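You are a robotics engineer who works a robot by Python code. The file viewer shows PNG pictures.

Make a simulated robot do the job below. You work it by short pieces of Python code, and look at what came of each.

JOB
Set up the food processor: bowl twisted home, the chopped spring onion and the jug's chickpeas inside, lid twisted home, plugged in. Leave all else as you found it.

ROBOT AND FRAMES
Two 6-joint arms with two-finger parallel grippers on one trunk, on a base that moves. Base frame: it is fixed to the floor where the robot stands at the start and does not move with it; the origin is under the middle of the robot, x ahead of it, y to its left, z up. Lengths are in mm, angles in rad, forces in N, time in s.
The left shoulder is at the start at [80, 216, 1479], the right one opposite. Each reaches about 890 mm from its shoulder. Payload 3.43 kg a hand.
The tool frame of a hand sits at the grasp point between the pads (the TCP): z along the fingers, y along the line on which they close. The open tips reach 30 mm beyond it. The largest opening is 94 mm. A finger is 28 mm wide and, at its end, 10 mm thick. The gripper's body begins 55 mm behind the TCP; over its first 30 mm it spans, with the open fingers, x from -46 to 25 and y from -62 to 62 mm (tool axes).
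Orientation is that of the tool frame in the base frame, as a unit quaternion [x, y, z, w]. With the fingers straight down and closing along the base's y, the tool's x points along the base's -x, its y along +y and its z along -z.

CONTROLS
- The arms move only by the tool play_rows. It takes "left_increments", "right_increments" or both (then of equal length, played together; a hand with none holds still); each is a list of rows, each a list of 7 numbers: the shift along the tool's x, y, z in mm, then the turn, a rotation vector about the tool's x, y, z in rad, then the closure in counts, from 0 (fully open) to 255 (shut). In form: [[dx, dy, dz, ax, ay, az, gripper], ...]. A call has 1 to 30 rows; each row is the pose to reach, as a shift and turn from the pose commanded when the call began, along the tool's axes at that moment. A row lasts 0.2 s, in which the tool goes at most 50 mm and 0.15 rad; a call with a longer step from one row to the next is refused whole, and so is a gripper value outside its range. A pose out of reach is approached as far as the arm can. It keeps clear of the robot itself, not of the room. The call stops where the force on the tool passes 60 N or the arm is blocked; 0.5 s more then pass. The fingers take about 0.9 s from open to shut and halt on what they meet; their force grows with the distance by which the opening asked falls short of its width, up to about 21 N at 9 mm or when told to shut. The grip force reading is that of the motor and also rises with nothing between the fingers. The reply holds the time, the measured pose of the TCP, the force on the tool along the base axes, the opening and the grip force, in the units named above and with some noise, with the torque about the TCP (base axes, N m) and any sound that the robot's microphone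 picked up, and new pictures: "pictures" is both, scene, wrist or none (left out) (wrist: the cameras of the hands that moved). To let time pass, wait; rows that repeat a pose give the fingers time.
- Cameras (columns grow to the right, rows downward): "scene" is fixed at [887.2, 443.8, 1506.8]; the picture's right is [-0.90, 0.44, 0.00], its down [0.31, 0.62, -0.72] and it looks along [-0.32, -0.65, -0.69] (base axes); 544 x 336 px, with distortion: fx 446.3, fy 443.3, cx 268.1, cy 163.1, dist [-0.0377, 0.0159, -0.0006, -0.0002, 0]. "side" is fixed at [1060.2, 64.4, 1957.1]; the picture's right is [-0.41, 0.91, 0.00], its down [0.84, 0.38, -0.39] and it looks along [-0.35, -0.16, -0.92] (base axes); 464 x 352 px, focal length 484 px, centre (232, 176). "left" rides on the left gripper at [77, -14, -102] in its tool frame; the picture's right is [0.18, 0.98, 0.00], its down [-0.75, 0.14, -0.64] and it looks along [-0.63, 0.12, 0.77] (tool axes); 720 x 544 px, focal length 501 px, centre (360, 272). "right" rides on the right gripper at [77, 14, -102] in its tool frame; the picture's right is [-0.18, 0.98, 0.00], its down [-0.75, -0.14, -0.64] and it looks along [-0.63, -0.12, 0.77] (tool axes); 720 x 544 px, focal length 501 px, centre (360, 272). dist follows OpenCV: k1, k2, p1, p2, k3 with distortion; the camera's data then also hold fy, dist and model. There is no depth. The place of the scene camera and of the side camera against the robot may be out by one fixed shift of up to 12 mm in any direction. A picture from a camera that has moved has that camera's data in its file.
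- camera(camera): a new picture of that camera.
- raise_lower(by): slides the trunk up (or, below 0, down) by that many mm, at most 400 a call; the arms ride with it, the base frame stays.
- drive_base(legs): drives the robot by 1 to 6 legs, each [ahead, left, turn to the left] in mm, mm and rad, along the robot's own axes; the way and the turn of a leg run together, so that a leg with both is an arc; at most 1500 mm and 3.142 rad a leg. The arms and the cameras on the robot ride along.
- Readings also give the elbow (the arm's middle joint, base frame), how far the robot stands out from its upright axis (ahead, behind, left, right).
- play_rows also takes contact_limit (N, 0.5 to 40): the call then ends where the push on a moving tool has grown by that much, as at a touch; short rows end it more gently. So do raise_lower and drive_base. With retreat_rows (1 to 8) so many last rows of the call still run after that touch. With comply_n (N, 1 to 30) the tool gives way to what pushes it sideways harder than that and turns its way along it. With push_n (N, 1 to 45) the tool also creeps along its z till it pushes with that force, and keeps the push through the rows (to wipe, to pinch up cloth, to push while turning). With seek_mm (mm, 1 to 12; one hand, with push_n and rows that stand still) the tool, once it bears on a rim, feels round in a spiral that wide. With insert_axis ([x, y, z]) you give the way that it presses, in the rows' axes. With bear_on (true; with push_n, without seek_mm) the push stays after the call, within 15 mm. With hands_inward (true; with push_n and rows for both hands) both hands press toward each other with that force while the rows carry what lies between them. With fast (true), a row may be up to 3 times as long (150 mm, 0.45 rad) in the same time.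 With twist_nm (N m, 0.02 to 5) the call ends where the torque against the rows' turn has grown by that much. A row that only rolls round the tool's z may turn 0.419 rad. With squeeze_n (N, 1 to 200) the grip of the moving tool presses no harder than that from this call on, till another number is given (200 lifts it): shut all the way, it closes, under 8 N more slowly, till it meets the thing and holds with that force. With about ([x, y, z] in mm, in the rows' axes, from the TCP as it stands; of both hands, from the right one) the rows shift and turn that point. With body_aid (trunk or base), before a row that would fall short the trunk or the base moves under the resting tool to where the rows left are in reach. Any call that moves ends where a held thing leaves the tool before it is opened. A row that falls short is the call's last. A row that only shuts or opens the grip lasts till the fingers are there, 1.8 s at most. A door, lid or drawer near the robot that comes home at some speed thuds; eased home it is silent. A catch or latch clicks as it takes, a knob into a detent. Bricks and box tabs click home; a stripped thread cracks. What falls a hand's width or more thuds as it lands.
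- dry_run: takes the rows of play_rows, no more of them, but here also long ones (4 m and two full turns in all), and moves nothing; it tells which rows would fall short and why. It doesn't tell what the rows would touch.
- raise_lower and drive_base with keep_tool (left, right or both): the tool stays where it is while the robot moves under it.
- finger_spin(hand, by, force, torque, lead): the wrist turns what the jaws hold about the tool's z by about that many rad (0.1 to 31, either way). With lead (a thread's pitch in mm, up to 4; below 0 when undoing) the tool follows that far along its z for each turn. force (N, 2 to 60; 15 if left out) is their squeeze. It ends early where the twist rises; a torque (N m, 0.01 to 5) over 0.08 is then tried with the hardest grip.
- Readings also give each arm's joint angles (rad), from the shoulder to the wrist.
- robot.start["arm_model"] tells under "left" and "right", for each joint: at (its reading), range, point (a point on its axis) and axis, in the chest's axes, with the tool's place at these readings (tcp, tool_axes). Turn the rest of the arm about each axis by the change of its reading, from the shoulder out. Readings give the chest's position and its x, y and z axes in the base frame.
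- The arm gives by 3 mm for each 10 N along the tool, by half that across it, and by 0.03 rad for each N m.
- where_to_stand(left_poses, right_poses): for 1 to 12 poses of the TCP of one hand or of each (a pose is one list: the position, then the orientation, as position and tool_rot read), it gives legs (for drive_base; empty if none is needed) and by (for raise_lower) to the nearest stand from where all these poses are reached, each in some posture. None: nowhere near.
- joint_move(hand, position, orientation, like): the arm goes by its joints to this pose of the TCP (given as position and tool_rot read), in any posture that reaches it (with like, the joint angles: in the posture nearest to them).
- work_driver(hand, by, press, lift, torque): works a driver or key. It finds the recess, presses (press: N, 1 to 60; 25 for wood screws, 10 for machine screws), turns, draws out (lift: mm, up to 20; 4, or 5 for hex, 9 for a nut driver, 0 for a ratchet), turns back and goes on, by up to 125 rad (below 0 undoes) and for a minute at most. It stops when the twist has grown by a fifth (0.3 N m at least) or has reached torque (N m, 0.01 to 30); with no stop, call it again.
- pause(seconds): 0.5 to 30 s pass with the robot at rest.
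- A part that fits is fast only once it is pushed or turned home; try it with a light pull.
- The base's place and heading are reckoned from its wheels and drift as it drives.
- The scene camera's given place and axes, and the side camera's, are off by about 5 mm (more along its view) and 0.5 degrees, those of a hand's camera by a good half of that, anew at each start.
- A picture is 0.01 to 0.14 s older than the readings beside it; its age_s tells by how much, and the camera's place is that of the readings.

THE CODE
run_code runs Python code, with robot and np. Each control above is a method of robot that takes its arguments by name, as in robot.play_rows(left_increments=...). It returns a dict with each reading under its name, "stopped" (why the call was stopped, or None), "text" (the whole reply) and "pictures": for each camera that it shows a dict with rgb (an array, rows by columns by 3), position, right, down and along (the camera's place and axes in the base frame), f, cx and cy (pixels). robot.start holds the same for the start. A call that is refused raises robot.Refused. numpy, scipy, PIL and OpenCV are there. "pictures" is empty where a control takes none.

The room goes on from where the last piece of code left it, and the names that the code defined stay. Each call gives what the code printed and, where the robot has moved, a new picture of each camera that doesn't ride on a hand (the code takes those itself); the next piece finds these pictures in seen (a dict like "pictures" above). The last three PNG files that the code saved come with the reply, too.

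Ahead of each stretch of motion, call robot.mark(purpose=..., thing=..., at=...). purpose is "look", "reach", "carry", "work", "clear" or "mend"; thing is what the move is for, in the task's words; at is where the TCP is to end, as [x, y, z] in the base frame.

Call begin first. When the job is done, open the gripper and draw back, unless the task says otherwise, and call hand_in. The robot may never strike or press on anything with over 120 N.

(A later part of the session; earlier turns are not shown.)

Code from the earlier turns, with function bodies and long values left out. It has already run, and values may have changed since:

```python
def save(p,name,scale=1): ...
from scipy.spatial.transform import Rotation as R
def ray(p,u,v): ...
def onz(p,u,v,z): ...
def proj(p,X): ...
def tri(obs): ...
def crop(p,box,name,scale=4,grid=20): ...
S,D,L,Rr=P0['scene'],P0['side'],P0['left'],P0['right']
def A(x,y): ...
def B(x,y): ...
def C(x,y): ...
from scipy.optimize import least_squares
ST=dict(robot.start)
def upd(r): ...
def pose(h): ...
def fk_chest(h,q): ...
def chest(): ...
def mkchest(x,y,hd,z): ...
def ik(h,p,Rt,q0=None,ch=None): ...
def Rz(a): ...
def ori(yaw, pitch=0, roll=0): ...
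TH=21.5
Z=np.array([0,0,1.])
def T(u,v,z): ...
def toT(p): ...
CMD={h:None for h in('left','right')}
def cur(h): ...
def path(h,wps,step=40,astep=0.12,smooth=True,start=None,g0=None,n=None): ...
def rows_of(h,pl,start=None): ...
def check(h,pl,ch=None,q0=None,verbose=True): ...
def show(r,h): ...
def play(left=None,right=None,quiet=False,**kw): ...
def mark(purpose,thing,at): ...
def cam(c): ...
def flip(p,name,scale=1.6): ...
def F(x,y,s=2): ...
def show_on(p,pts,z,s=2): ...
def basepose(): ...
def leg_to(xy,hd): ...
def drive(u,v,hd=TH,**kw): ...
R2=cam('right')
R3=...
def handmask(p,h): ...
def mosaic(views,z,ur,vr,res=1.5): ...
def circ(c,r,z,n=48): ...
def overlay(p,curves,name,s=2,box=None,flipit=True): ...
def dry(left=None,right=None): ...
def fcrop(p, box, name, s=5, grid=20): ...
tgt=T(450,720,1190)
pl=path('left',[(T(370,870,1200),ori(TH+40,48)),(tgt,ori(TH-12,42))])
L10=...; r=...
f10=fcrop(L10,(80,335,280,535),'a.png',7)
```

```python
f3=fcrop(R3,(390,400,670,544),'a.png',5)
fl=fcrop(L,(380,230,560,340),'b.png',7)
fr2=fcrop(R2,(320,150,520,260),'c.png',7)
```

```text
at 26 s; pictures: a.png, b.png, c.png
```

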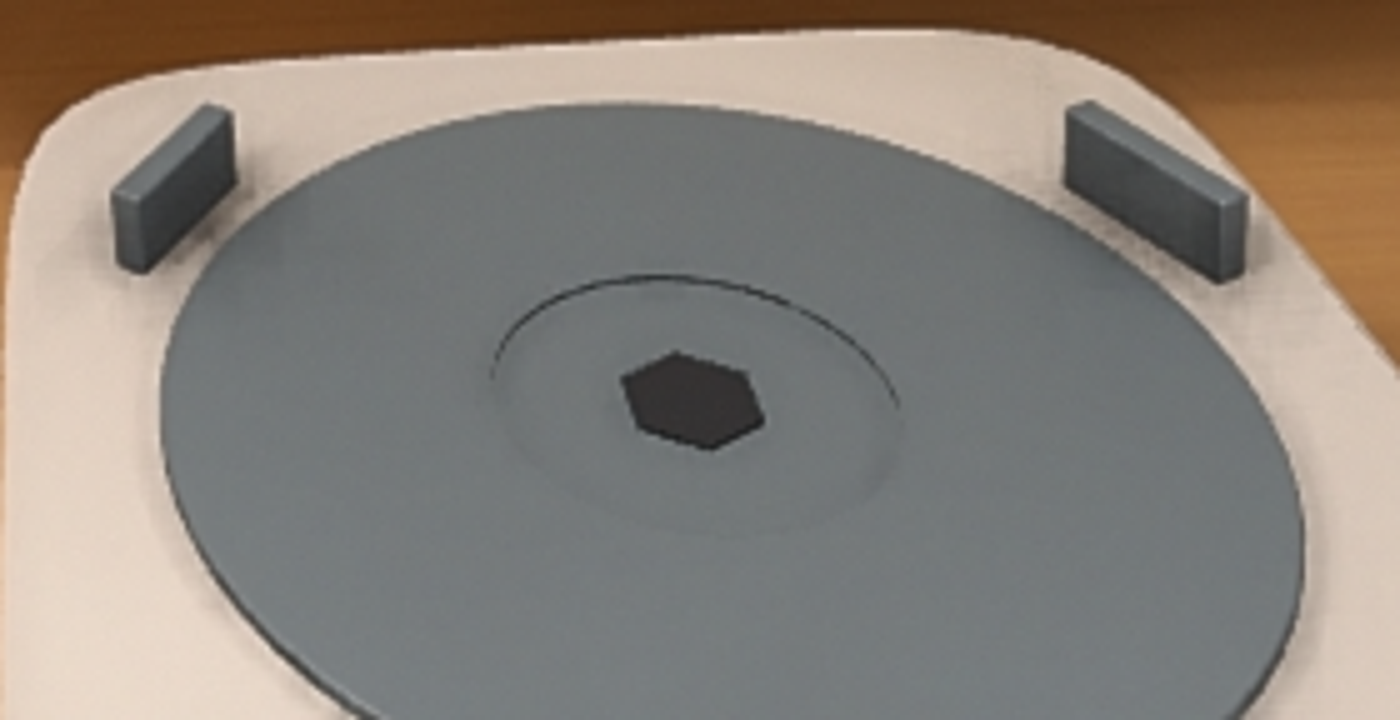

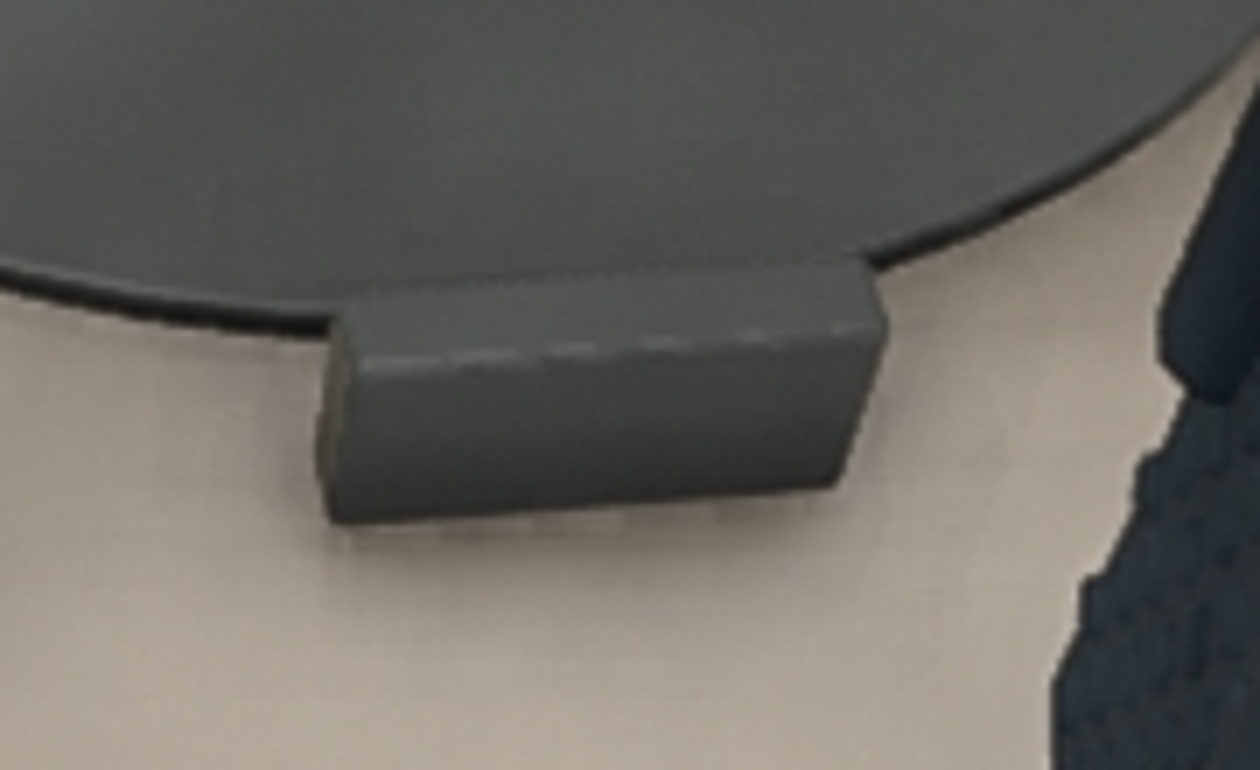

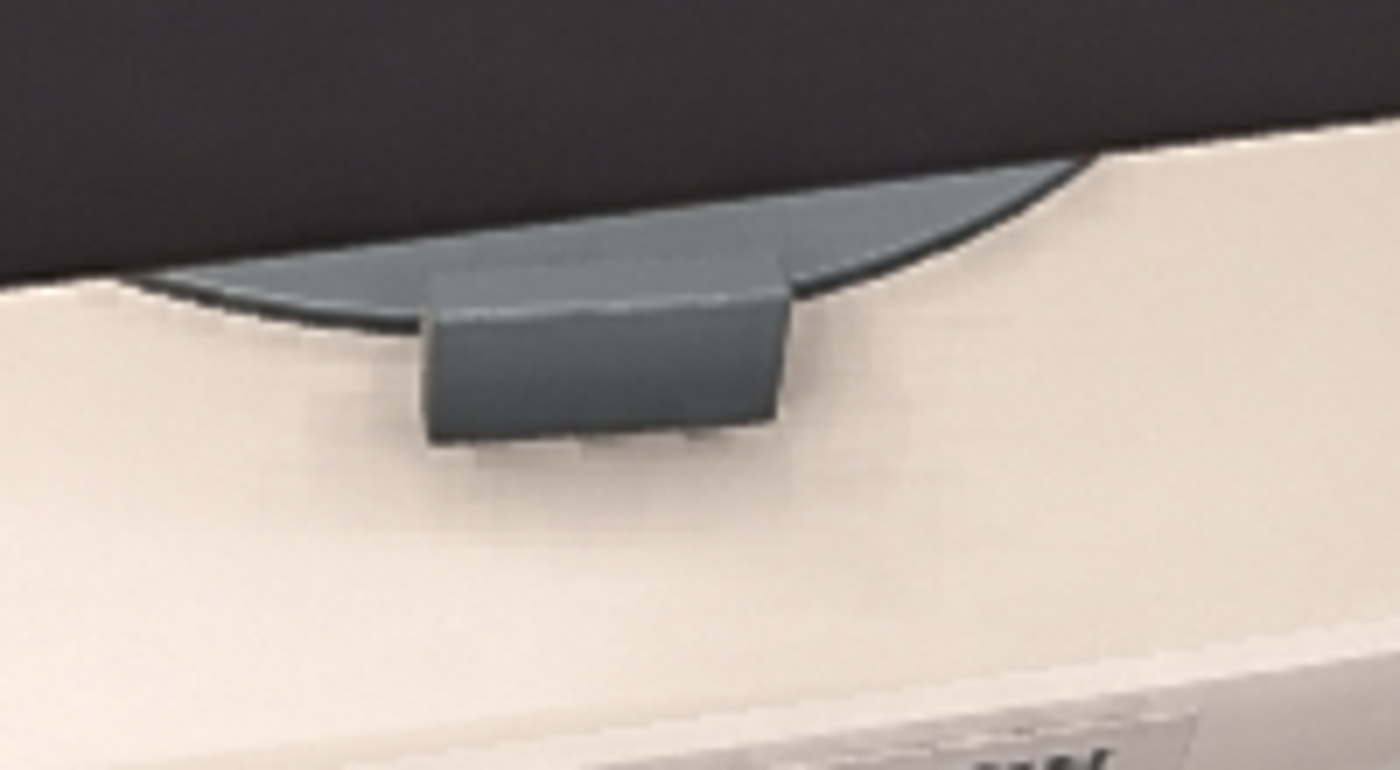

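```python
def fitcirc(P):
    P=np.array(P)[:,:2];A_=np.c_[2*P,np.ones(len(P))];s=np.linalg.lstsq(A_,(P**2).sum(1),rcond=None)[0]
    r=np.sqrt(s[2]+s[0]**2+s[1]**2);return s[:2],r,np.abs(np.linalg.norm(P-s[:2],axis=1)-r).max()
def ang(p,c): d=toT(np.r_[np.array(p)[:2]-np.array(c)[:2],0]);return round(float(np.degrees(np.arctan2(d[1],d[0]))),1),round(float(np.hypot(d[0],d[1])),1)
bot=[(240,1000),(330,1085),(480,1122),(600,1128),(880,1095),(1010,1020),(1060,930),(900,745),(560,715),(400,760),(280,860)]
top=[(200,290),(240,380),(330,430),(450,462),(860,465),(1000,440),(1120,385),(1172,310),(1130,235),(1030,185),(850,140),(560,143),(420,165),(300,205)]
for zb in (768,772,776):
    cb,rb,e=fitcirc([onz(L10,*f10(*q),zb) for q in bot]);print(zb,toT(np.r_[cb,0]),rb,e)
for zt_ in (900,910,920,930):
    ct,rt,e=fitcirc([onz(L10,*f10(*q),zt_) for q in top]);print(zt_,toT(np.r_[ct,0]),rt,e)
cb,rb,e=fitcirc([onz(L10,*f10(*q),772) for q in bot])
for q in [(265,1052),(1050,965),(600,712),(660,912)]: print('tab',ang(onz(L10,*f10(*q),774),cb))
ct,rt,e=fitcirc([onz(L10,*f10(*q),915) for q in top])
for q in [(190,335),(675,150),(1170,288)]: print('lug',ang(onz(L10,*f10(*q),910),ct))
# seat
disc=[(162,400),(200,545),(360,712),(1230,712),(1303,545),(1250,385),(1100,245),(900,148),(620,102),(400,140),(250,225)]
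for z in (885,890,895,900):
    c,r_,e=fitcirc([onz(R3,*f3(*q),z) for q in disc]);print(z,toT(np.r_[c,0]),r_,e)
print('front lug', tri([(R2,*fr2(432,443)),(L,*fl(333,524))]),tri([(R2,*fr2(775,418)),(L,*fl(836,486))]))
```

```text
768 [1062.1  913.8    0. ] 86.92120542962306 4.892270501167559
772 [1055.4  912.2    0. ] 86.13971560783041 4.848285151646365
776 [1048.8  910.5    0. ] 85.35822578602185 4.804299802110947
900 [1088.5  921.4    0. ] 101.42841943515045 1.9878785315911216
910 [1064.1  915.4    0. ] 98.18685921031576 1.9243477379917806
920 [1039.7  909.3    0. ] 94.94529898548328 1.8608169443926101
930 [1015.3  903.2    0. ] 91.70373876063675 1.797286150807622
tab (139.6, 90.4)
tab (-101.5, 88.0)
tab (26.7, 83.1)
tab (-174.1, 8.7)
lug (112.0, 98.2)
lug (19.6, 99.4)
lug (-68.7, 99.2)
885 [727.9 -57.9   0. ] 85.24619120733877 1.0331111891875508
890 [721.7 -56.4   0. ] 83.73580511223852 1.0148065968937345
895 [715.5 -54.8   0. ] 82.22541901713946 0.9965020045994208
900 [709.3 -53.2   0. ] 80.7150329220431 0.978197412301455
front lug (array([602.9, 200.5, 881.6]), [0.8, 0.8]) (array([610.8, 168.3, 883.2]), [0.8, 0.8])
at 26 s; pictures: none, as the robot has not moved
```

```python
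def chT(u,v,z=1479,hd=TH): p=T(u,v,0);return mkchest(p[0],p[1],np.radians(hd),z)
def rimgrasp(c,a,r,z,pitch=25,lean=4.8):
    # c centre (base xy), a: table angle of the grasp place; the bowl's centre lies on the tool's +y side
    rad=Rz(TH+a).apply([1,0,0]);p=np.r_[c[:2],0]+r*rad+z*Z
    yaw=TH+a+90
    Q=Rz(yaw)*R.from_euler('x',lean,degrees=True)*ori(0,pitch)
    return p,Q
p,Q=rimgrasp(T(1055,912,0),245,95,893);print(toT(p),toT(Q.apply([0,0,100])),toT(Q.apply([0,100,0])))
q0=np.array([0,0.8,0,0.6,0,-1.0,0])
for bu,bz in((290,1479),(290,1430),(290,1400),(270,1400)):
    print(bu,bz,[x.round(2) if hasattr(x,'round') else round(x,1) for x in ik('left',p,Q,q0,chT(bu,640,bz))])
for bu,bv in((170,0),(200,50),(150,50),(120,0)):
  print('stand',bu,bv)
  for phi in(270,240,180,120,90,60):
    p,Q=rimgrasp(T(720,-55,0),phi+45,95,1015)
    q,e=ik('left',p,Q,np.array([-0.7,0.4,0,1.3,0,-1.3,0]),chT(bu,bv,1500));print(' ',phi,q.round(2),round(e,1))
```

```text
[1014.9  825.9  893. ] [ 41.5 -11.  -90.3] [42.1 90.3  8.4]
290 1479 [array([-0.01,  0.84,  0.  ,  0.22,  0.18, -0.63, -0.56]), 4.4]
290 1430 [array([-0.01,  0.67,  0.  ,  0.73,  0.13, -0.97, -0.49]), 0.0]
290 1400 [array([-0.01,  0.63,  0.  ,  0.89,  0.12, -1.09, -0.47]), 0.0]
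270 1400 [array([-0.01,  0.73,  0.  ,  0.71,  0.12, -1.01, -0.48]), 0.0]
stand 170 0
  270 [-0.7   1.02  0.    0.22 -0.46 -1.26  1.6 ] 14.5
  240 [-0.77  0.69  0.    0.85 -0.42 -1.39  1.05] 0.0
  180 [-0.72  0.24  0.    1.58 -0.05 -1.38 -0.09] 0.0
  120 [-0.39  0.18  0.    1.66  0.43 -1.69 -1.38] 0.0
  90 [-0.28  0.33  0.    1.45  0.44 -1.9  -1.97] 0.0
  60 [-0.26  0.56  0.    1.08  0.31 -1.98 -2.56] 0.0
stand 200 50
  270 [-0.78  1.03  0.    0.22 -0.44 -1.28  1.67] 22.1
  240 [-0.86  0.77  0.    0.7  -0.44 -1.37  1.17] 0.0
  180 [-0.84  0.28  0.    1.53 -0.1  -1.38  0.04] 0.0
  120 [-0.53  0.17  0.    1.68  0.4  -1.64 -1.25] 0.0
  90 [-0.4   0.3   0.    1.5   0.45 -1.86 -1.85] 0.0
  60 [-0.37  0.52  0.    1.16  0.34 -1.97 -2.44] 0.0
stand 150 50
  270 [-0.73  1.04  0.    0.22 -0.44 -1.19  1.62] 46.3
  240 [-0.8   1.02  0.    0.22 -0.46 -1.1   1.22] 7.7
  180 [-0.77  0.38  0.    1.38 -0.07 -1.32 -0.04] 0.0
  120 [-0.47  0.29  0.    1.51  0.41 -1.62 -1.32] 0.0
  90 [-0.37  0.44  0.    1.29  0.44 -1.81 -1.92] 0.0
  60 [-0.34  0.7   0.    0.84  0.32 -1.85 -2.52] 0.0
stand 120 0
  270 [-0.64  1.04  0.    0.22 -0.45 -1.17  1.54] 40.6
  240 [-0.71  0.96  0.    0.33 -0.45 -1.14  1.11] 0.0
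  180 [-0.65  0.35  0.    1.42 -0.02 -1.33 -0.16] 0.0
  120 [-0.35  0.31  0.    1.48  0.43 -1.66 -1.43] 0.0
  90 [-0.26  0.48  0.    1.22  0.43 -1.84 -2.03] 0.0
  60 [-0.24  0.77  0.    0.7   0.28 -1.82 -2.63] 0.0
at 26 s; pictures: none, as the robot has not moved
```

```python
pg,Qg=rimgrasp(T(1055,912,0),245,95,893)
pre=pg+T(-95,35,105)
mark('reach','bowl',pre)
r=drive(285,640)
r=upd(robot.raise_lower(by=-70));CMD['left']=CMD['right']=None;show(r,'left');print(ST['chest position'],ST['trunk travel left (down, up)'])
pl=path('left',[(pre,Qg,110)])
check('left',pl);r=dry(left=pl)
L11=cam('left');flip(L11,'a.png',2)
R11=cam('right');flip(R11,'b.png',1.5)
```

```text
base [288.2 636.7   0. ] 22.1 None [33.8, 694.7, 1479.8]
left t 28.9 stop: None | pos [ 287.8 1253.  1190.4] T [ 727.  1060.3 1190.4] z [ 0.656  0.127 -0.744] y [-0.192  0.981 -0.001] F [0.3, 0.3, -0.7] M [-0.03, 0.01, 0.03] w 93.8 g 0.0 q [0.787, 0.152, 0.0, 2.276, 0.625, -1.897, -0.609]
right t 28.9 stop: None | pos [ 598.7  644.1 1128.1] T [ 793.1  379.9 1128.1] z [ 0.474  0.33  -0.816] y [-0.569  0.822  0.001] F [0.1, -1.2, 0.0] M [0.01, 0.03, 0.01] w 94.1 g 0.0 q [0.22, 0.038, 0.0, 2.239, 0.25, -1.707, -0.335]
left t 30.3 stop: None | pos [ 289.5 1254.9 1120. ] T [ 729.3 1061.5 1120. ] z [ 0.656  0.125 -0.745] y [-0.191  0.982 -0.003] F [0.3, 0.2, -0.5] M [-0.02, 0.02, -0.02] w 93.8 g 0.0 q [0.787, 0.152, 0.0, 2.278, 0.625, -1.897, -0.607]
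[34.7, 698.6, 1408.5] [-741.0, 99.0]
left n 10 ik worst 0.0 jump 0.11 end [ 0.05  0.37  0.    1.63  0.14 -1.58 -0.49] min [ 0.05  0.14  0.    1.63  0.14 -1.88 -0.6 ] max [ 0.74  0.37  0.    2.27  0.59 -1.58 -0.49]
DRY: every row is in reach
at 30 s; pictures: scene, side, a.png, b.png
```

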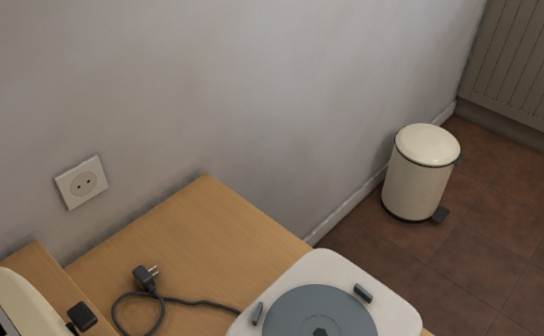

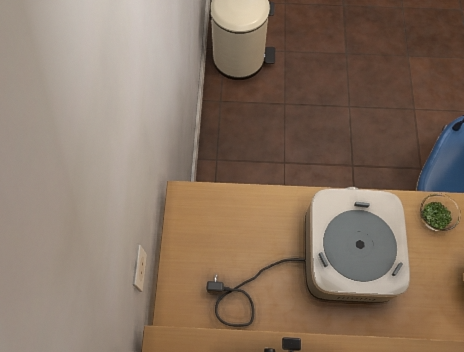

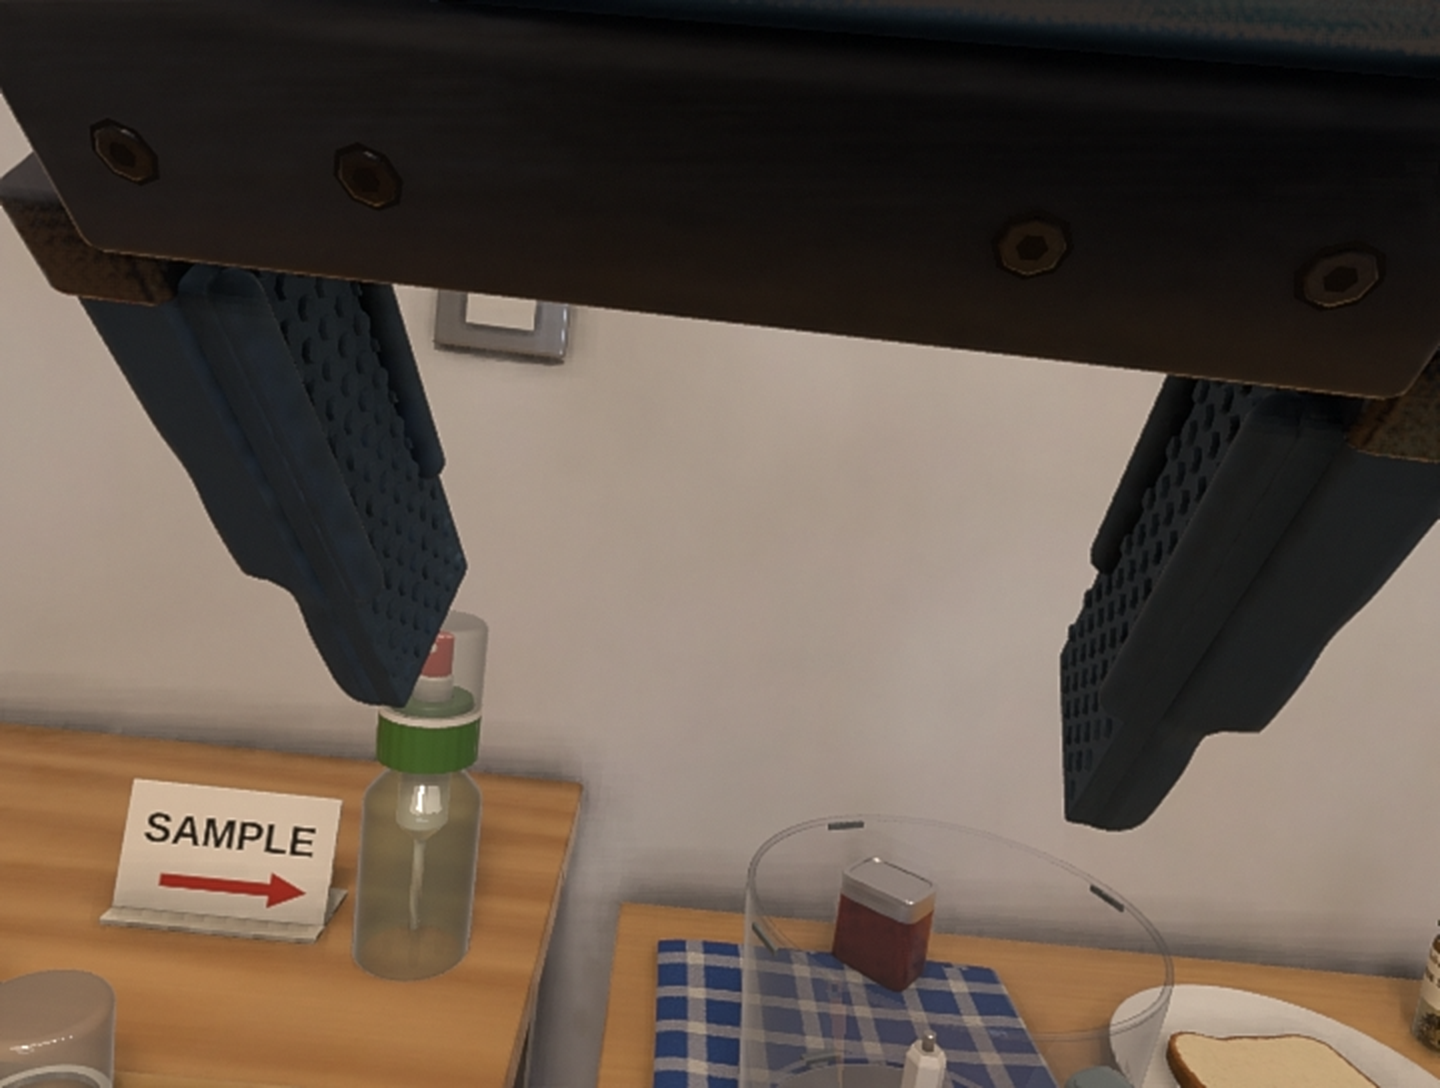

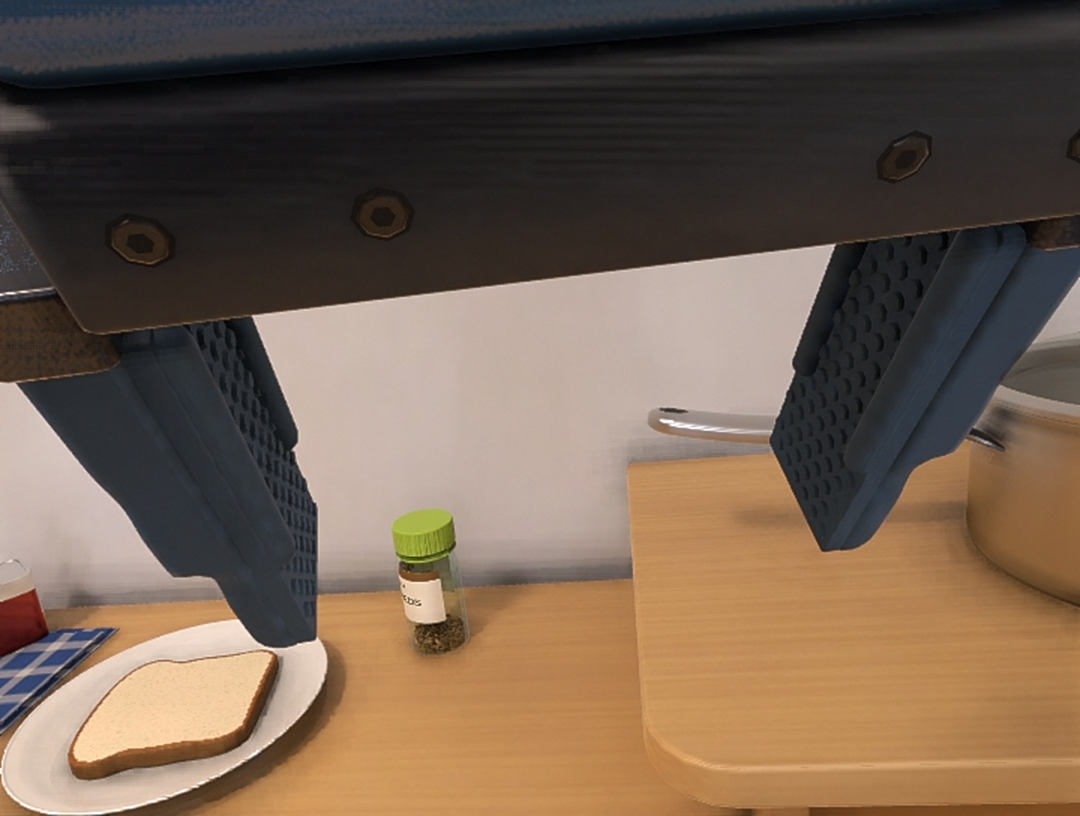

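```python
print('left lug',[toT(tri([(L10,*f10(190,335)),(L11,*F(764,936))])[0]),tri([(L10,*f10(190,335)),(L11,*F(764,936))])[1]])
for a,b in(((675,150),(846,826)),((1170,288),(1107,898)),((660,605),(928,1040))):
    X,e=tri([(L10,*f10(*a)),(L11,*F(*b))]);print(toT(X),e)
top11=[(748,885),(760,850),(800,826),(870,815),(960,828),(1050,860),(1130,910),(1172,965),(1160,1010),(1110,1035),(1000,1036),(780,950)]
for zt_ in (900,910,920):
    ct,rt,e=fitcirc([onz(L11,*F(*q),zt_) for q in top11]);print(zt_,toT(np.r_[ct,0]),rt,e)
```

```text
left lug [array([1013. , 1002.7,  910.4]), [0.5, 0.5]]
[1139.1  944.2  910.9] [1.5, 1.5]
[1076.4  818.8  913.2] [1.3, 1.3]
[1036.8  913.5  850.2] [0.3, 0.3]
900 [1073.8  900.9    0. ] 104.84633497484597 2.883824300603436
910 [1054.6  907.8    0. ] 100.54582902837173 2.765537823967364
920 [1035.3  914.7    0. ] 96.24532308190693 2.6472513473221966
at 30 s; pictures: none, as the robot has not moved
```

```python
pg,Qg=rimgrasp(T(1042,912,0),245,94,896)
pre=pg+T(-75,35,95)
mark('reach','bowl',pre)
pl=path('left',[(pre,Qg,110)])
check('left',pl);r=dry(left=pl)
if 'every row' in r['text']:
    r=play(left=pl)
    L12=cam('left');c=T(1042,912,0);overlay(L12,[circ(c,97,916),circ(c,84,775),[pg]],'a.png',2)
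```

```text
left n 10 ik worst 0.0 jump 0.11 end [ 0.06  0.38  0.    1.59  0.14 -1.55 -0.49] min [ 0.06  0.14  0.    1.59  0.14 -1.88 -0.6 ] max [ 0.74  0.38  0.    2.27  0.59 -1.55 -0.49]
DRY: every row is in reach
left t 33.2 stop: None | pos [ 547.7 1142.4  989.5] T [928.3 862.2 989.5] z [ 0.43   0.049 -0.902] y [0.061 0.995 0.083] F [-0.4, -0.8, 0.5] M [0.03, 0.03, -0.01] w 53.1 g 0.1 q [0.059, 0.384, 0.0, 1.581, 0.138, -1.539, -0.496]
   left joints allow a turn about the tool's z of [2.443, -3.491]
  text: ["left joints allow a turn about the tool's z of: [2.443, -3.491]"]
at 33 s; pictures: scene, side, a.png
```

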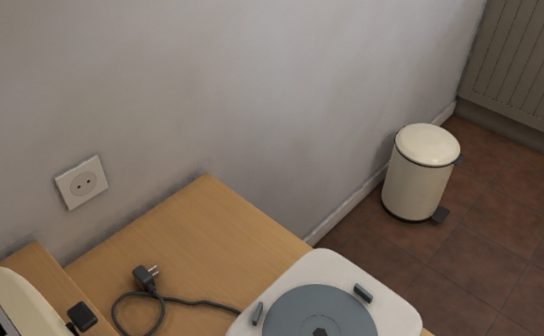

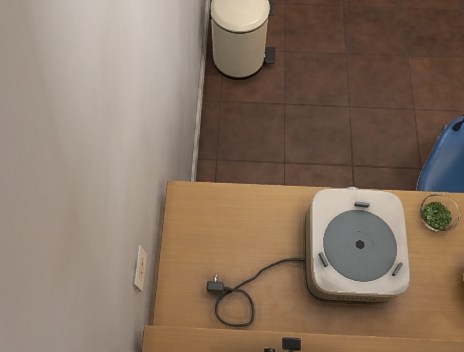

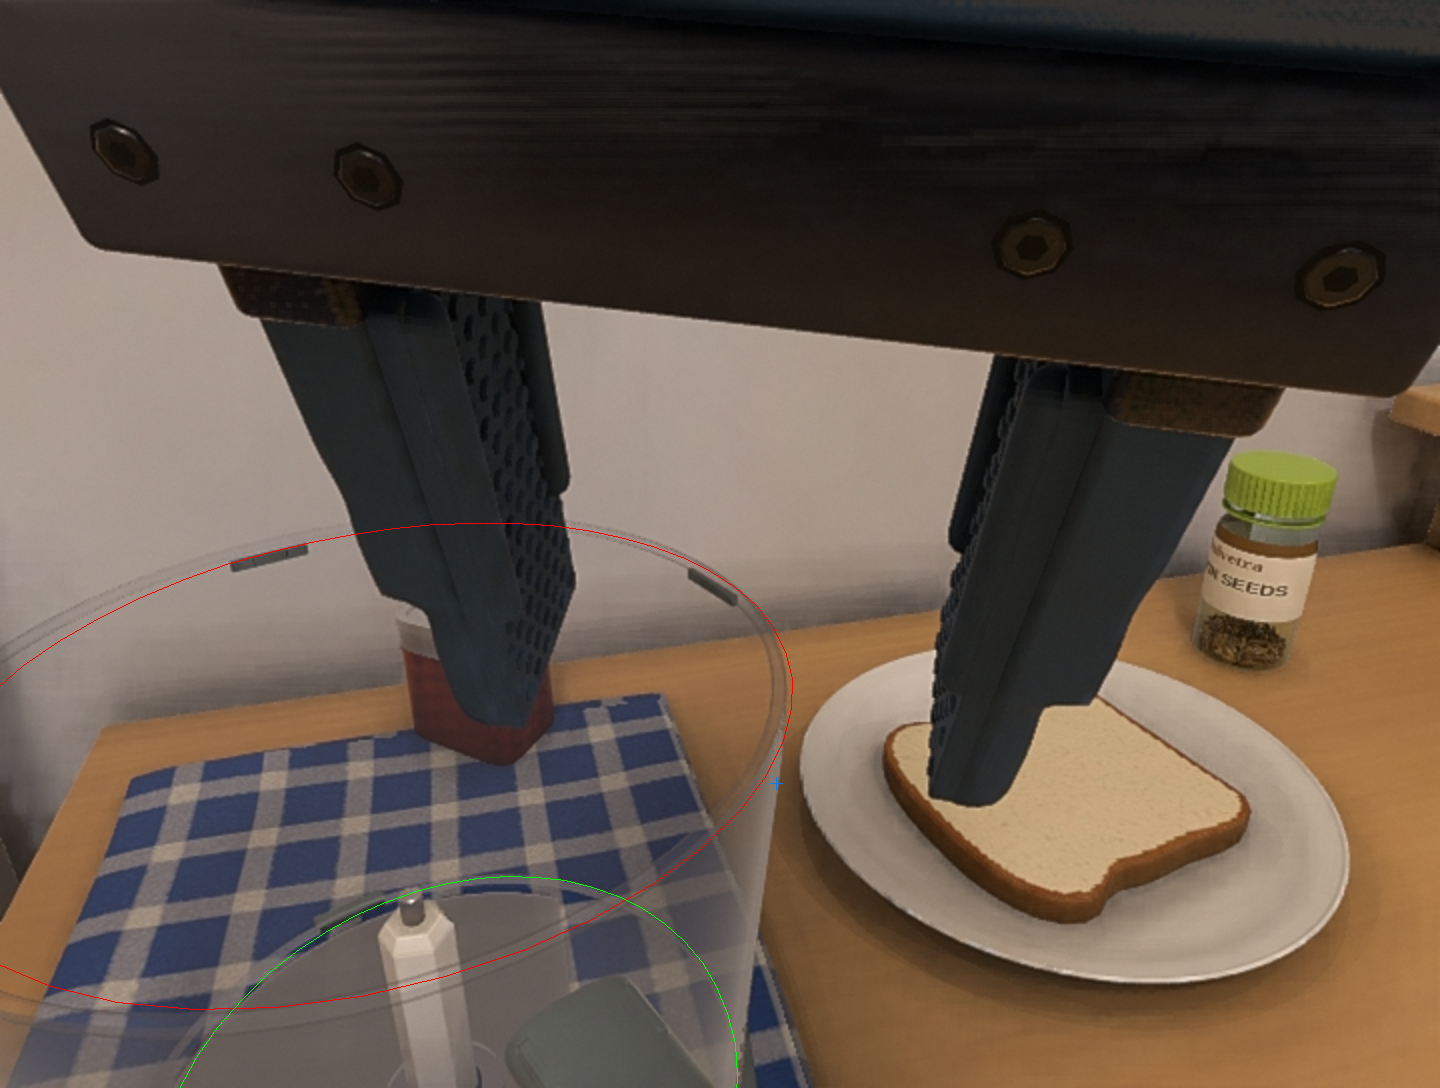

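```python
top12=[(0,643),(100,592),(200,557),(340,524),(580,521),(680,548),(750,598),(780,650),(787,700),(775,760),(730,830),(650,893),(550,946),(300,1027),(150,1040),(0,1022)]
def fitring(obs,x0):
    def f(x):
        out=[]
        for p,pts in obs:
            for q in pts:
                o,d=ray(p,*q);X=o+d*(x[2]-o[2])/d[2]
                v=X[:2]-x[:2];n=np.r_[v/np.linalg.norm(v),0];tg=np.cross(Z,n);m=np.cross(tg,d);m/=np.linalg.norm(m)
                out.append((np.linalg.norm(v)-x[3])*abs(m@n))
        return out
    s=least_squares(f,x0);return s.x,np.abs(s.fun).max(),np.std(s.fun)
x,e,sd=fitring([(L11,[F(*q) for q in top11]),(L12,[F(*q) for q in top12])],np.r_[T(1042,912,916),97]);print(toT(x[:3]),x[3],e,sd)
X,e=tri([(L11,*F(928,1035)),(L12,*F(412,896))]);print('post',toT(X),e)
for a,b in(((846,826),(269,558)),((1107,898),(713,587))):
    X,e=tri([(L11,*F(*a)),(L12,*F(*b))]);print(toT(X),e,ang(X,x))
overlay(L12,[circ(x,x[3],x[2],200)],'a.png',2)
```

```text
[1028.1  916.5  924.8] 95.2999264241005 2.407963946167286 1.2028584766883312
post [1031.   916.   857.2] [0.2, 0.2]
[1115.9  949.7  919.8] [0.4, 0.4] (20.7, 93.9)
[1063.3  825.7  918.5] [0.4, 0.4] (-68.8, 97.3)
at 33 s; pictures: a.png
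```

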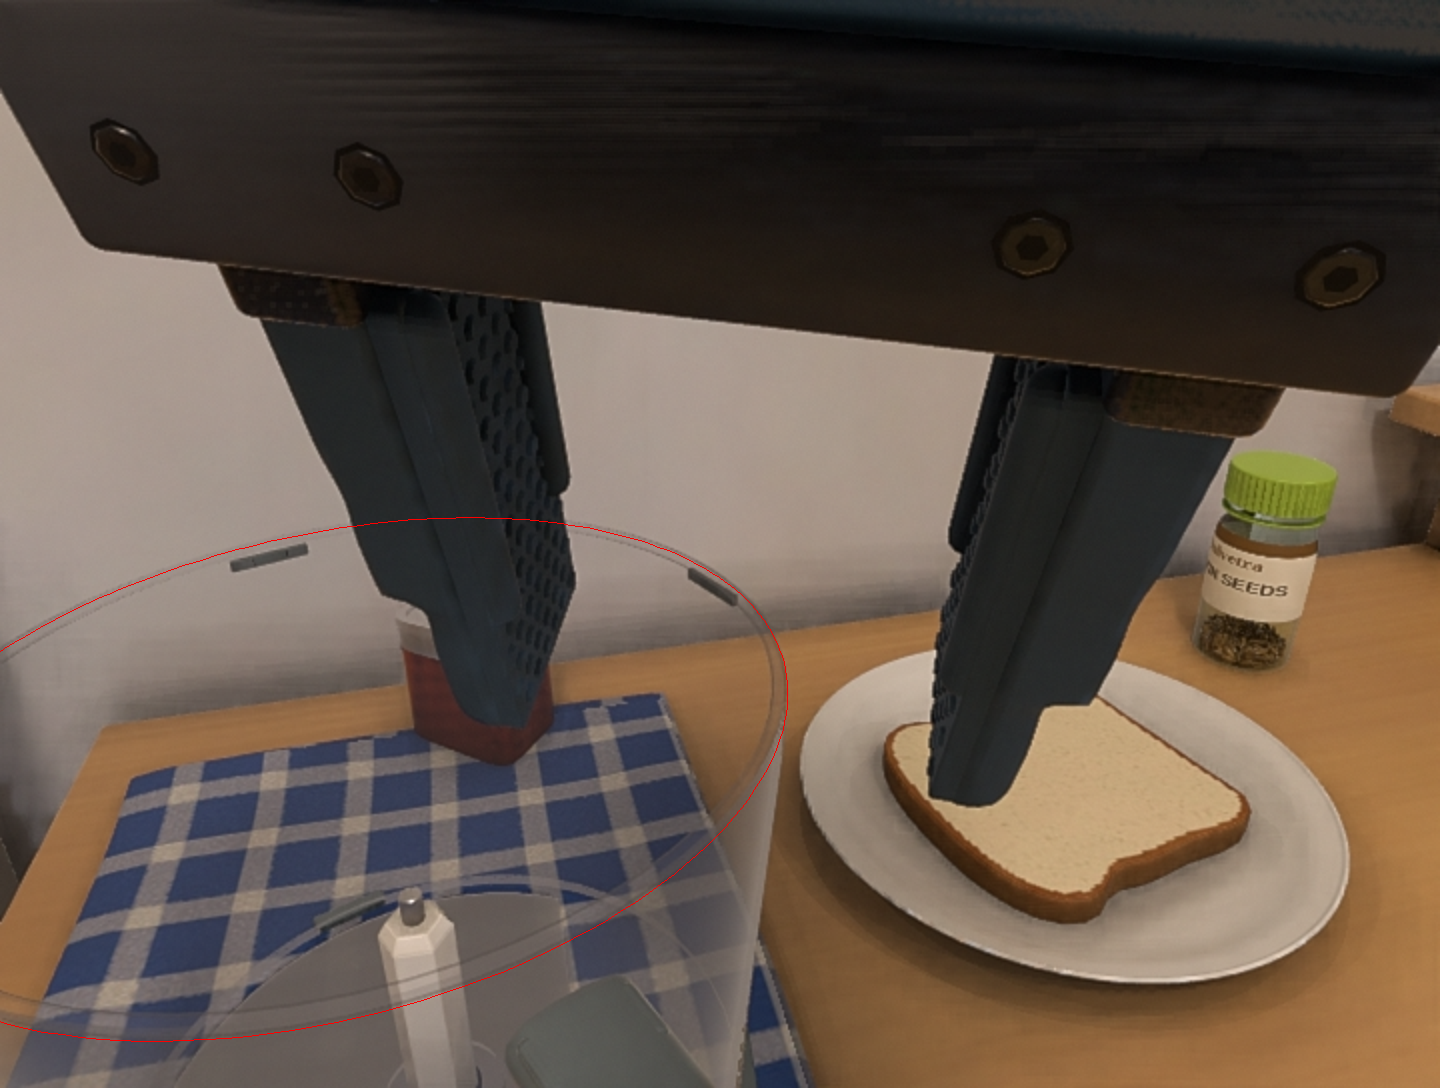

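```python
CB=T(1029,916,0)
def sil(p,q,c):
    o,d=ray(p,*q);t=-((o[:2]-c[:2])@d[:2])/(d[:2]@d[:2]);X=o+t*d;return round(float(np.linalg.norm(X[:2]-c[:2])),1),round(float(X[2]),1)
for q in [(782,745),(774,800),(764,880),(752,970),(742,1040)]: print(sil(L12,F(*q),CB))
for q in [(746,900),(742,1000),(739,1080),(1172,1000),(1158,1080)]: print(sil(L11,F(*q),CB))
pts=[(235,1010),(290,950),(420,885),(510,874),(600,888),(690,940)]
for z in(770,775,780,785): print(z,[ang(onz(L12,*F(*q),z),CB)[1] for q in pts])
for z in(775,780,785): print(ang(onz(L12,*F(350,912),z),CB))
```

```text
(94.2, 910.7)
(92.6, 894.3)
(90.5, 868.6)
(87.8, 836.6)
(85.3, 809.0)
(93.7, 910.6)
(89.2, 859.4)
(85.4, 817.2)
(95.5, 917.8)
(96.5, 881.4)
770 [92.1, 99.7, 105.1, 104.5, 102.2, 98.5]
775 [87.6, 94.4, 99.4, 99.1, 97.6, 95.2]
780 [83.1, 89.2, 93.7, 93.6, 92.9, 92.1]
785 [78.9, 84.1, 88.0, 88.2, 88.5, 89.2]
(19.6, 97.5)
(20.1, 92.0)
(20.7, 86.4)
at 33 s; pictures: none, as the robot has not moved
```

```python
pg,Qg=rimgrasp(CB,245,92,903,25,5.0)
mark('reach','bowl',pg)
zt=Qg.apply([0,0,1])
pl=path('left',[(pg-65*zt,Qg,125),(pg,Qg,150)],step=30)
pl+= [(pg,Qg,255)]
check('left',pl);r=dry(left=pl)
if 'every row' in r['text']:
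    r=play(left=pl)
    L13=cam('left');overlay(L13,[circ(CB,95,924.5,200),circ(CB,83,783,200)],'a.png',2)
```

```text
left n 7 ik worst 0.0 jump 0.12 end [-0.01  0.55  0.    1.04  0.12 -1.16 -0.48] min [-0.01  0.4   0.    1.04  0.12 -1.52 -0.49] max [ 0.05  0.55  0.    1.54  0.13 -1.16 -0.47]
DRY: every row is in reach
left t 35.7 stop: None | pos [ 615.4 1138.5  902.9] T [989.8 833.7 902.9] z [ 0.422  0.053 -0.905] y [0.064 0.994 0.088] F [-0.1, 0.8, 2.0] M [0.09, -0.07, -0.1] w 9.3 g 21.5 q [-0.005, 0.552, 0.0, 1.035, 0.117, -1.162, -0.485]
   left joints allow a turn about the tool's z of [2.443, -3.491]
  text: ["left joints allow a turn about the tool's z of: [2.443, -3.491]"]
at 36 s; pictures: scene, side, a.png
```

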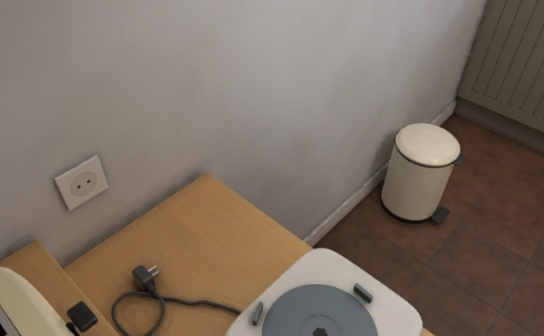

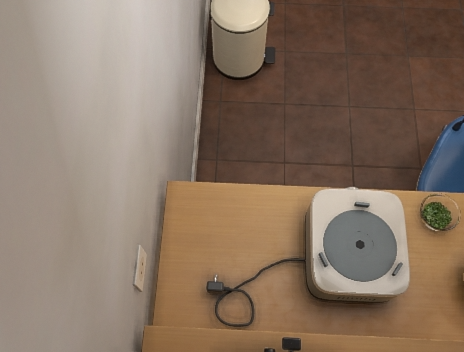

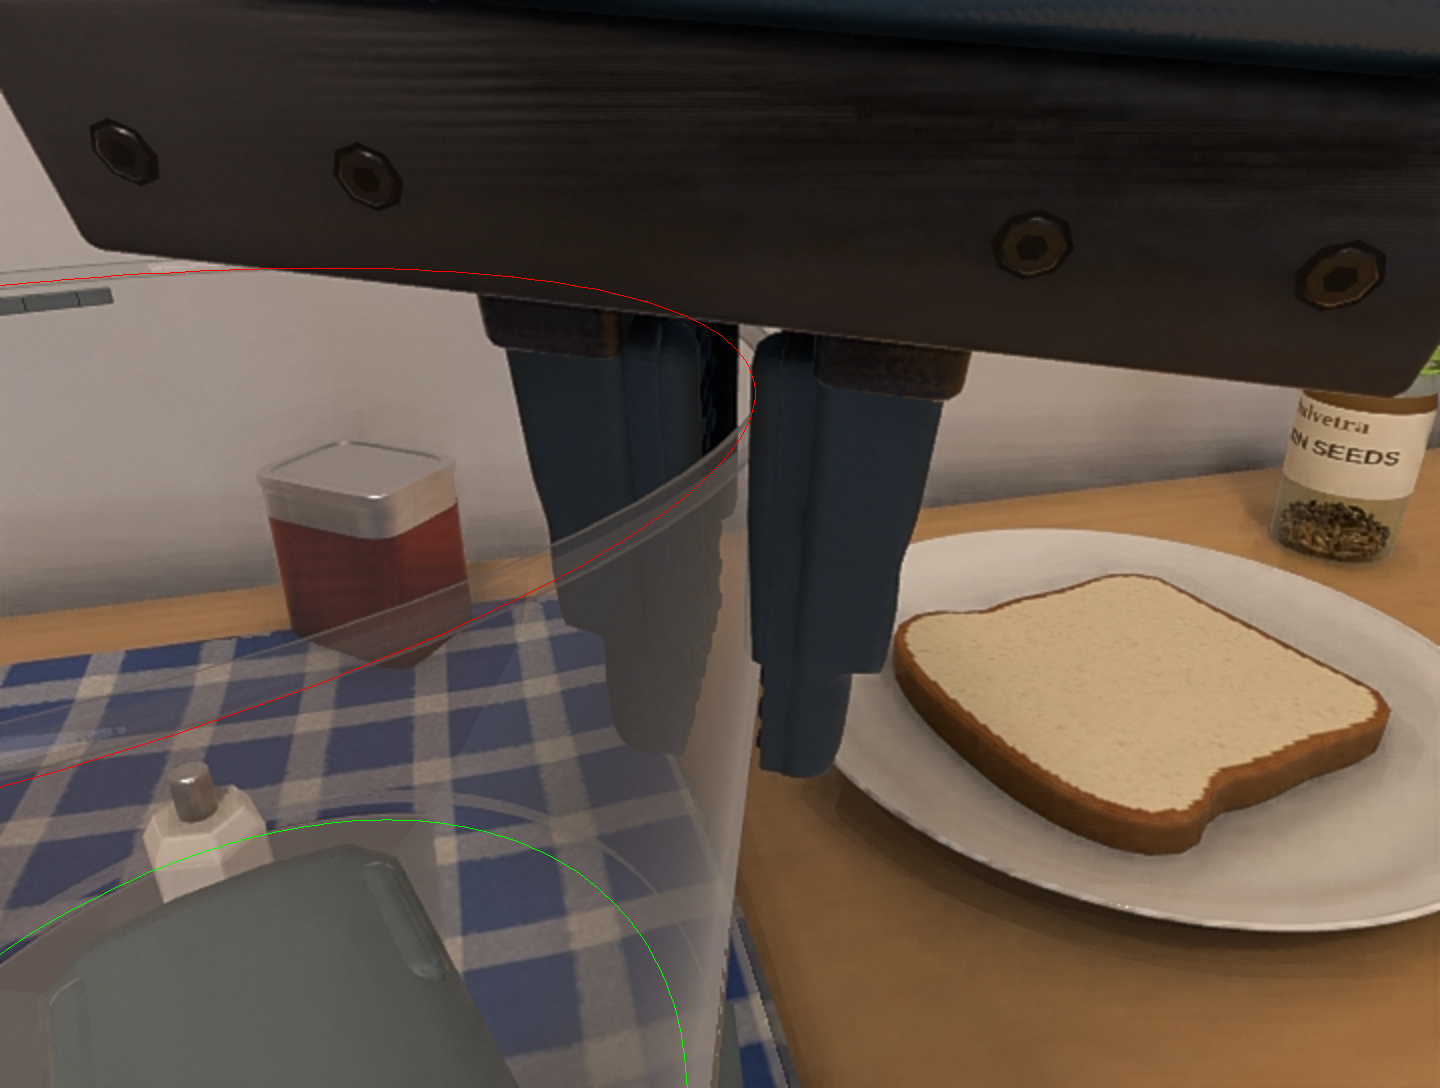

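```python
def toF(p,X,s=2): return ((np.array([720,544])-0.5-proj(p,X))*s).round()
print('post pred',toF(L13,T(1031,916,857.2)),'lug pred',toF(L13,T(1115.9,949.7,919.8)))
tgt=pg+T(-150,-10,135)
mark('carry','bowl',tgt)
pl=path('left',[(pg+T(-4,0,55),Qg,255),(tgt,Qg,255)],step=30)
check('left',pl);r=dry(left=pl)
if 'every row' in r['text']:
    r=play(left=pl)
    L14=cam('left');d=pose('left')[0]-pg;overlay(L14,[circ(CB,95,924.5,200)+d,circ(CB,83,783,200)+d,[T(1031,916,857.2)+d],[T(1115.9,949.7,919.8)+d]],'a.png',2)
```

```text
post pred [[160. 794.]] lug pred [[ -7. 312.]]
left n 9 ik worst 0.0 jump 0.15 end [-0.03  0.21  0.    2.    0.1  -1.78 -0.39] min [-0.03  0.21  0.    1.09  0.1  -1.78 -0.48] max [-0.01  0.54  0.    2.    0.12 -1.2  -0.39]
DRY: every row is in reach
left t 38.1 stop: None | pos [ 480.2 1073.1 1036.5] T [ 840.1  822.4 1036.5] z [ 0.425  0.044 -0.904] y [0.061 0.995 0.077] F [-0.4, -0.4, -3.9] M [-0.28, -0.03, 0.02] w 9.0 g 20.7 q [-0.026, 0.213, 0.0, 2.0, 0.11, -1.78, -0.389]
   left joints allow a turn about the tool's z of [2.618, -3.316]
  text: ["left joints allow a turn about the tool's z of: [2.618, -3.316]"]
at 38 s; pictures: scene, side, a.png
```

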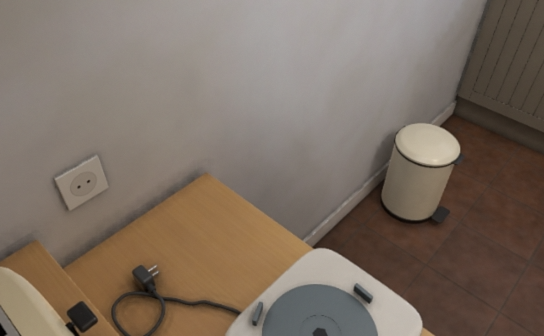

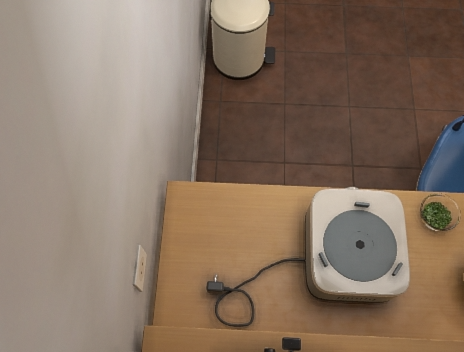

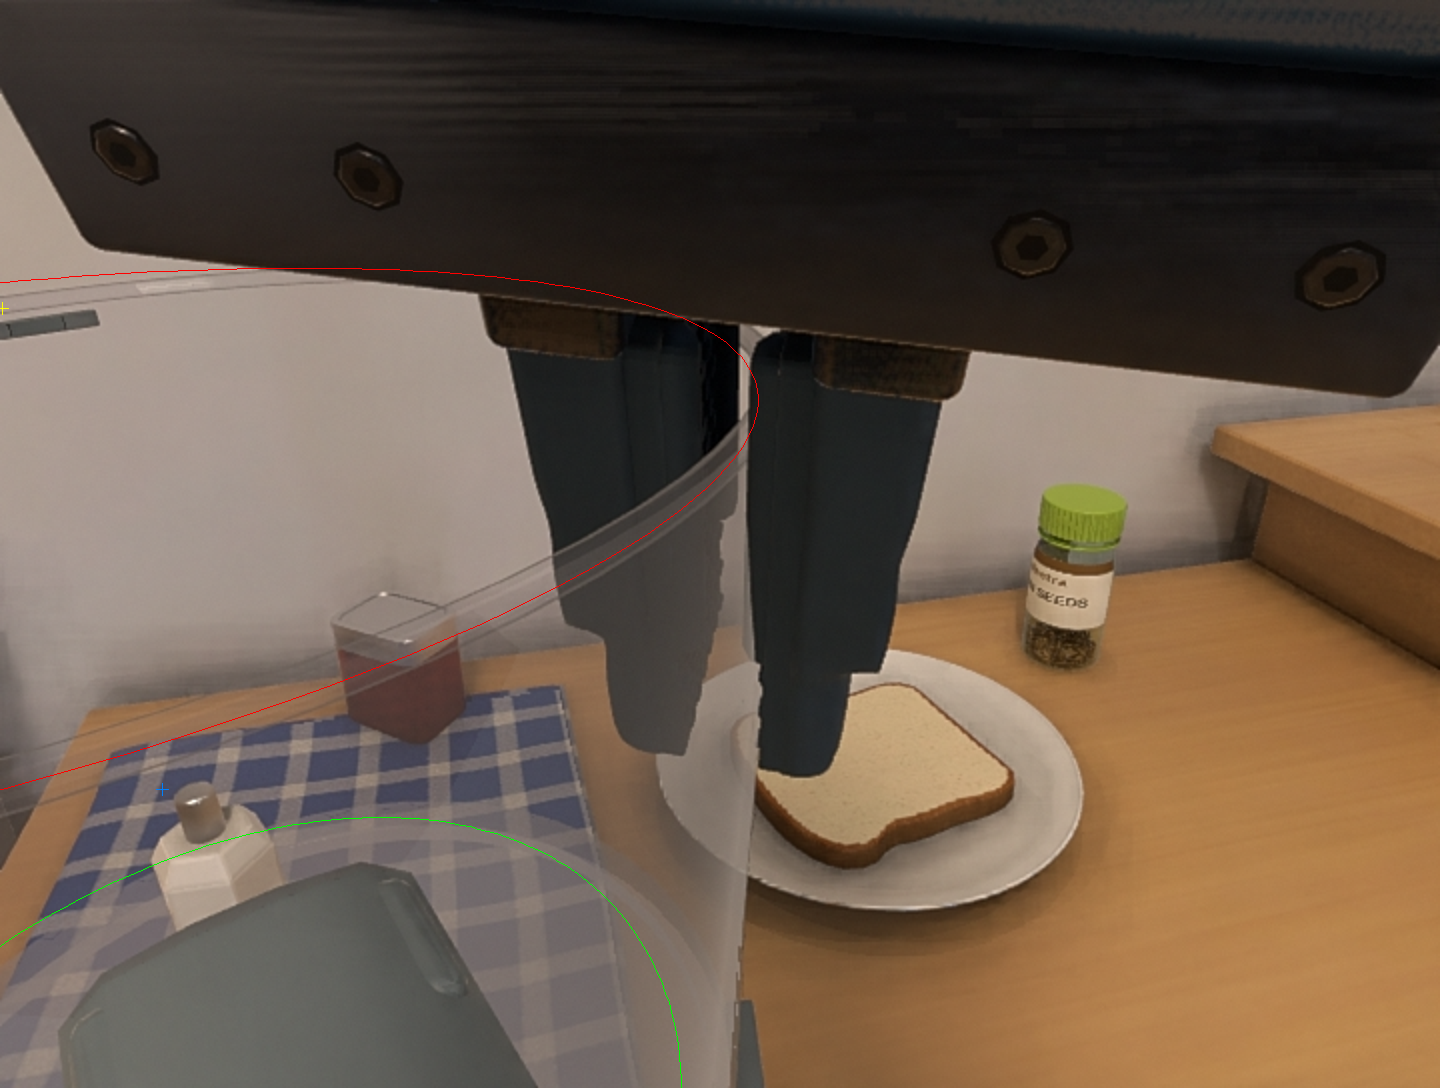

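```python
mark('carry','bowl',T(735,205,1130))
r=upd(robot.raise_lower(by=92));CMD['left']=CMD['right']=None;print(ST['chest position'],ST['trunk travel left (down, up)'])
r=drive(180,20)
L15=cam('left');flip(L15,'a.png',1.5)
R15=cam('right');flip(R15,'b.png',1.5)
```

```text
[34.1, 697.9, 1500.6] [-833.0, 7.0]
base [176.7  20.2   0. ] 21.9 None [158.8, 85.0, 1501.6]
left t 44.3 stop: None | pos [ 603.6  459.  1128.2] T [ 729.8  205.8 1128.2] z [ 0.426  0.053 -0.903] y [0.062 0.994 0.088] F [0.0, 0.3, -4.5] M [-0.32, -0.06, 0.01] w 9.0 g 21.2 q [-0.031, 0.211, 0.0, 2.004, 0.098, -1.78, -0.391]
right t 44.3 stop: None | pos [ 721.    33.5 1150.2] T [ 683.1 -233.1 1150.2] z [ 0.472  0.325 -0.82 ] y [-0.568  0.823 -0.001] F [0.3, 0.5, -1.4] M [0.01, 0.03, -0.02] w 94.1 g 0.0 q [0.218, 0.038, 0.0, 2.239, 0.25, -1.707, -0.333]
at 44 s; pictures: scene, side, a.png, b.png
```

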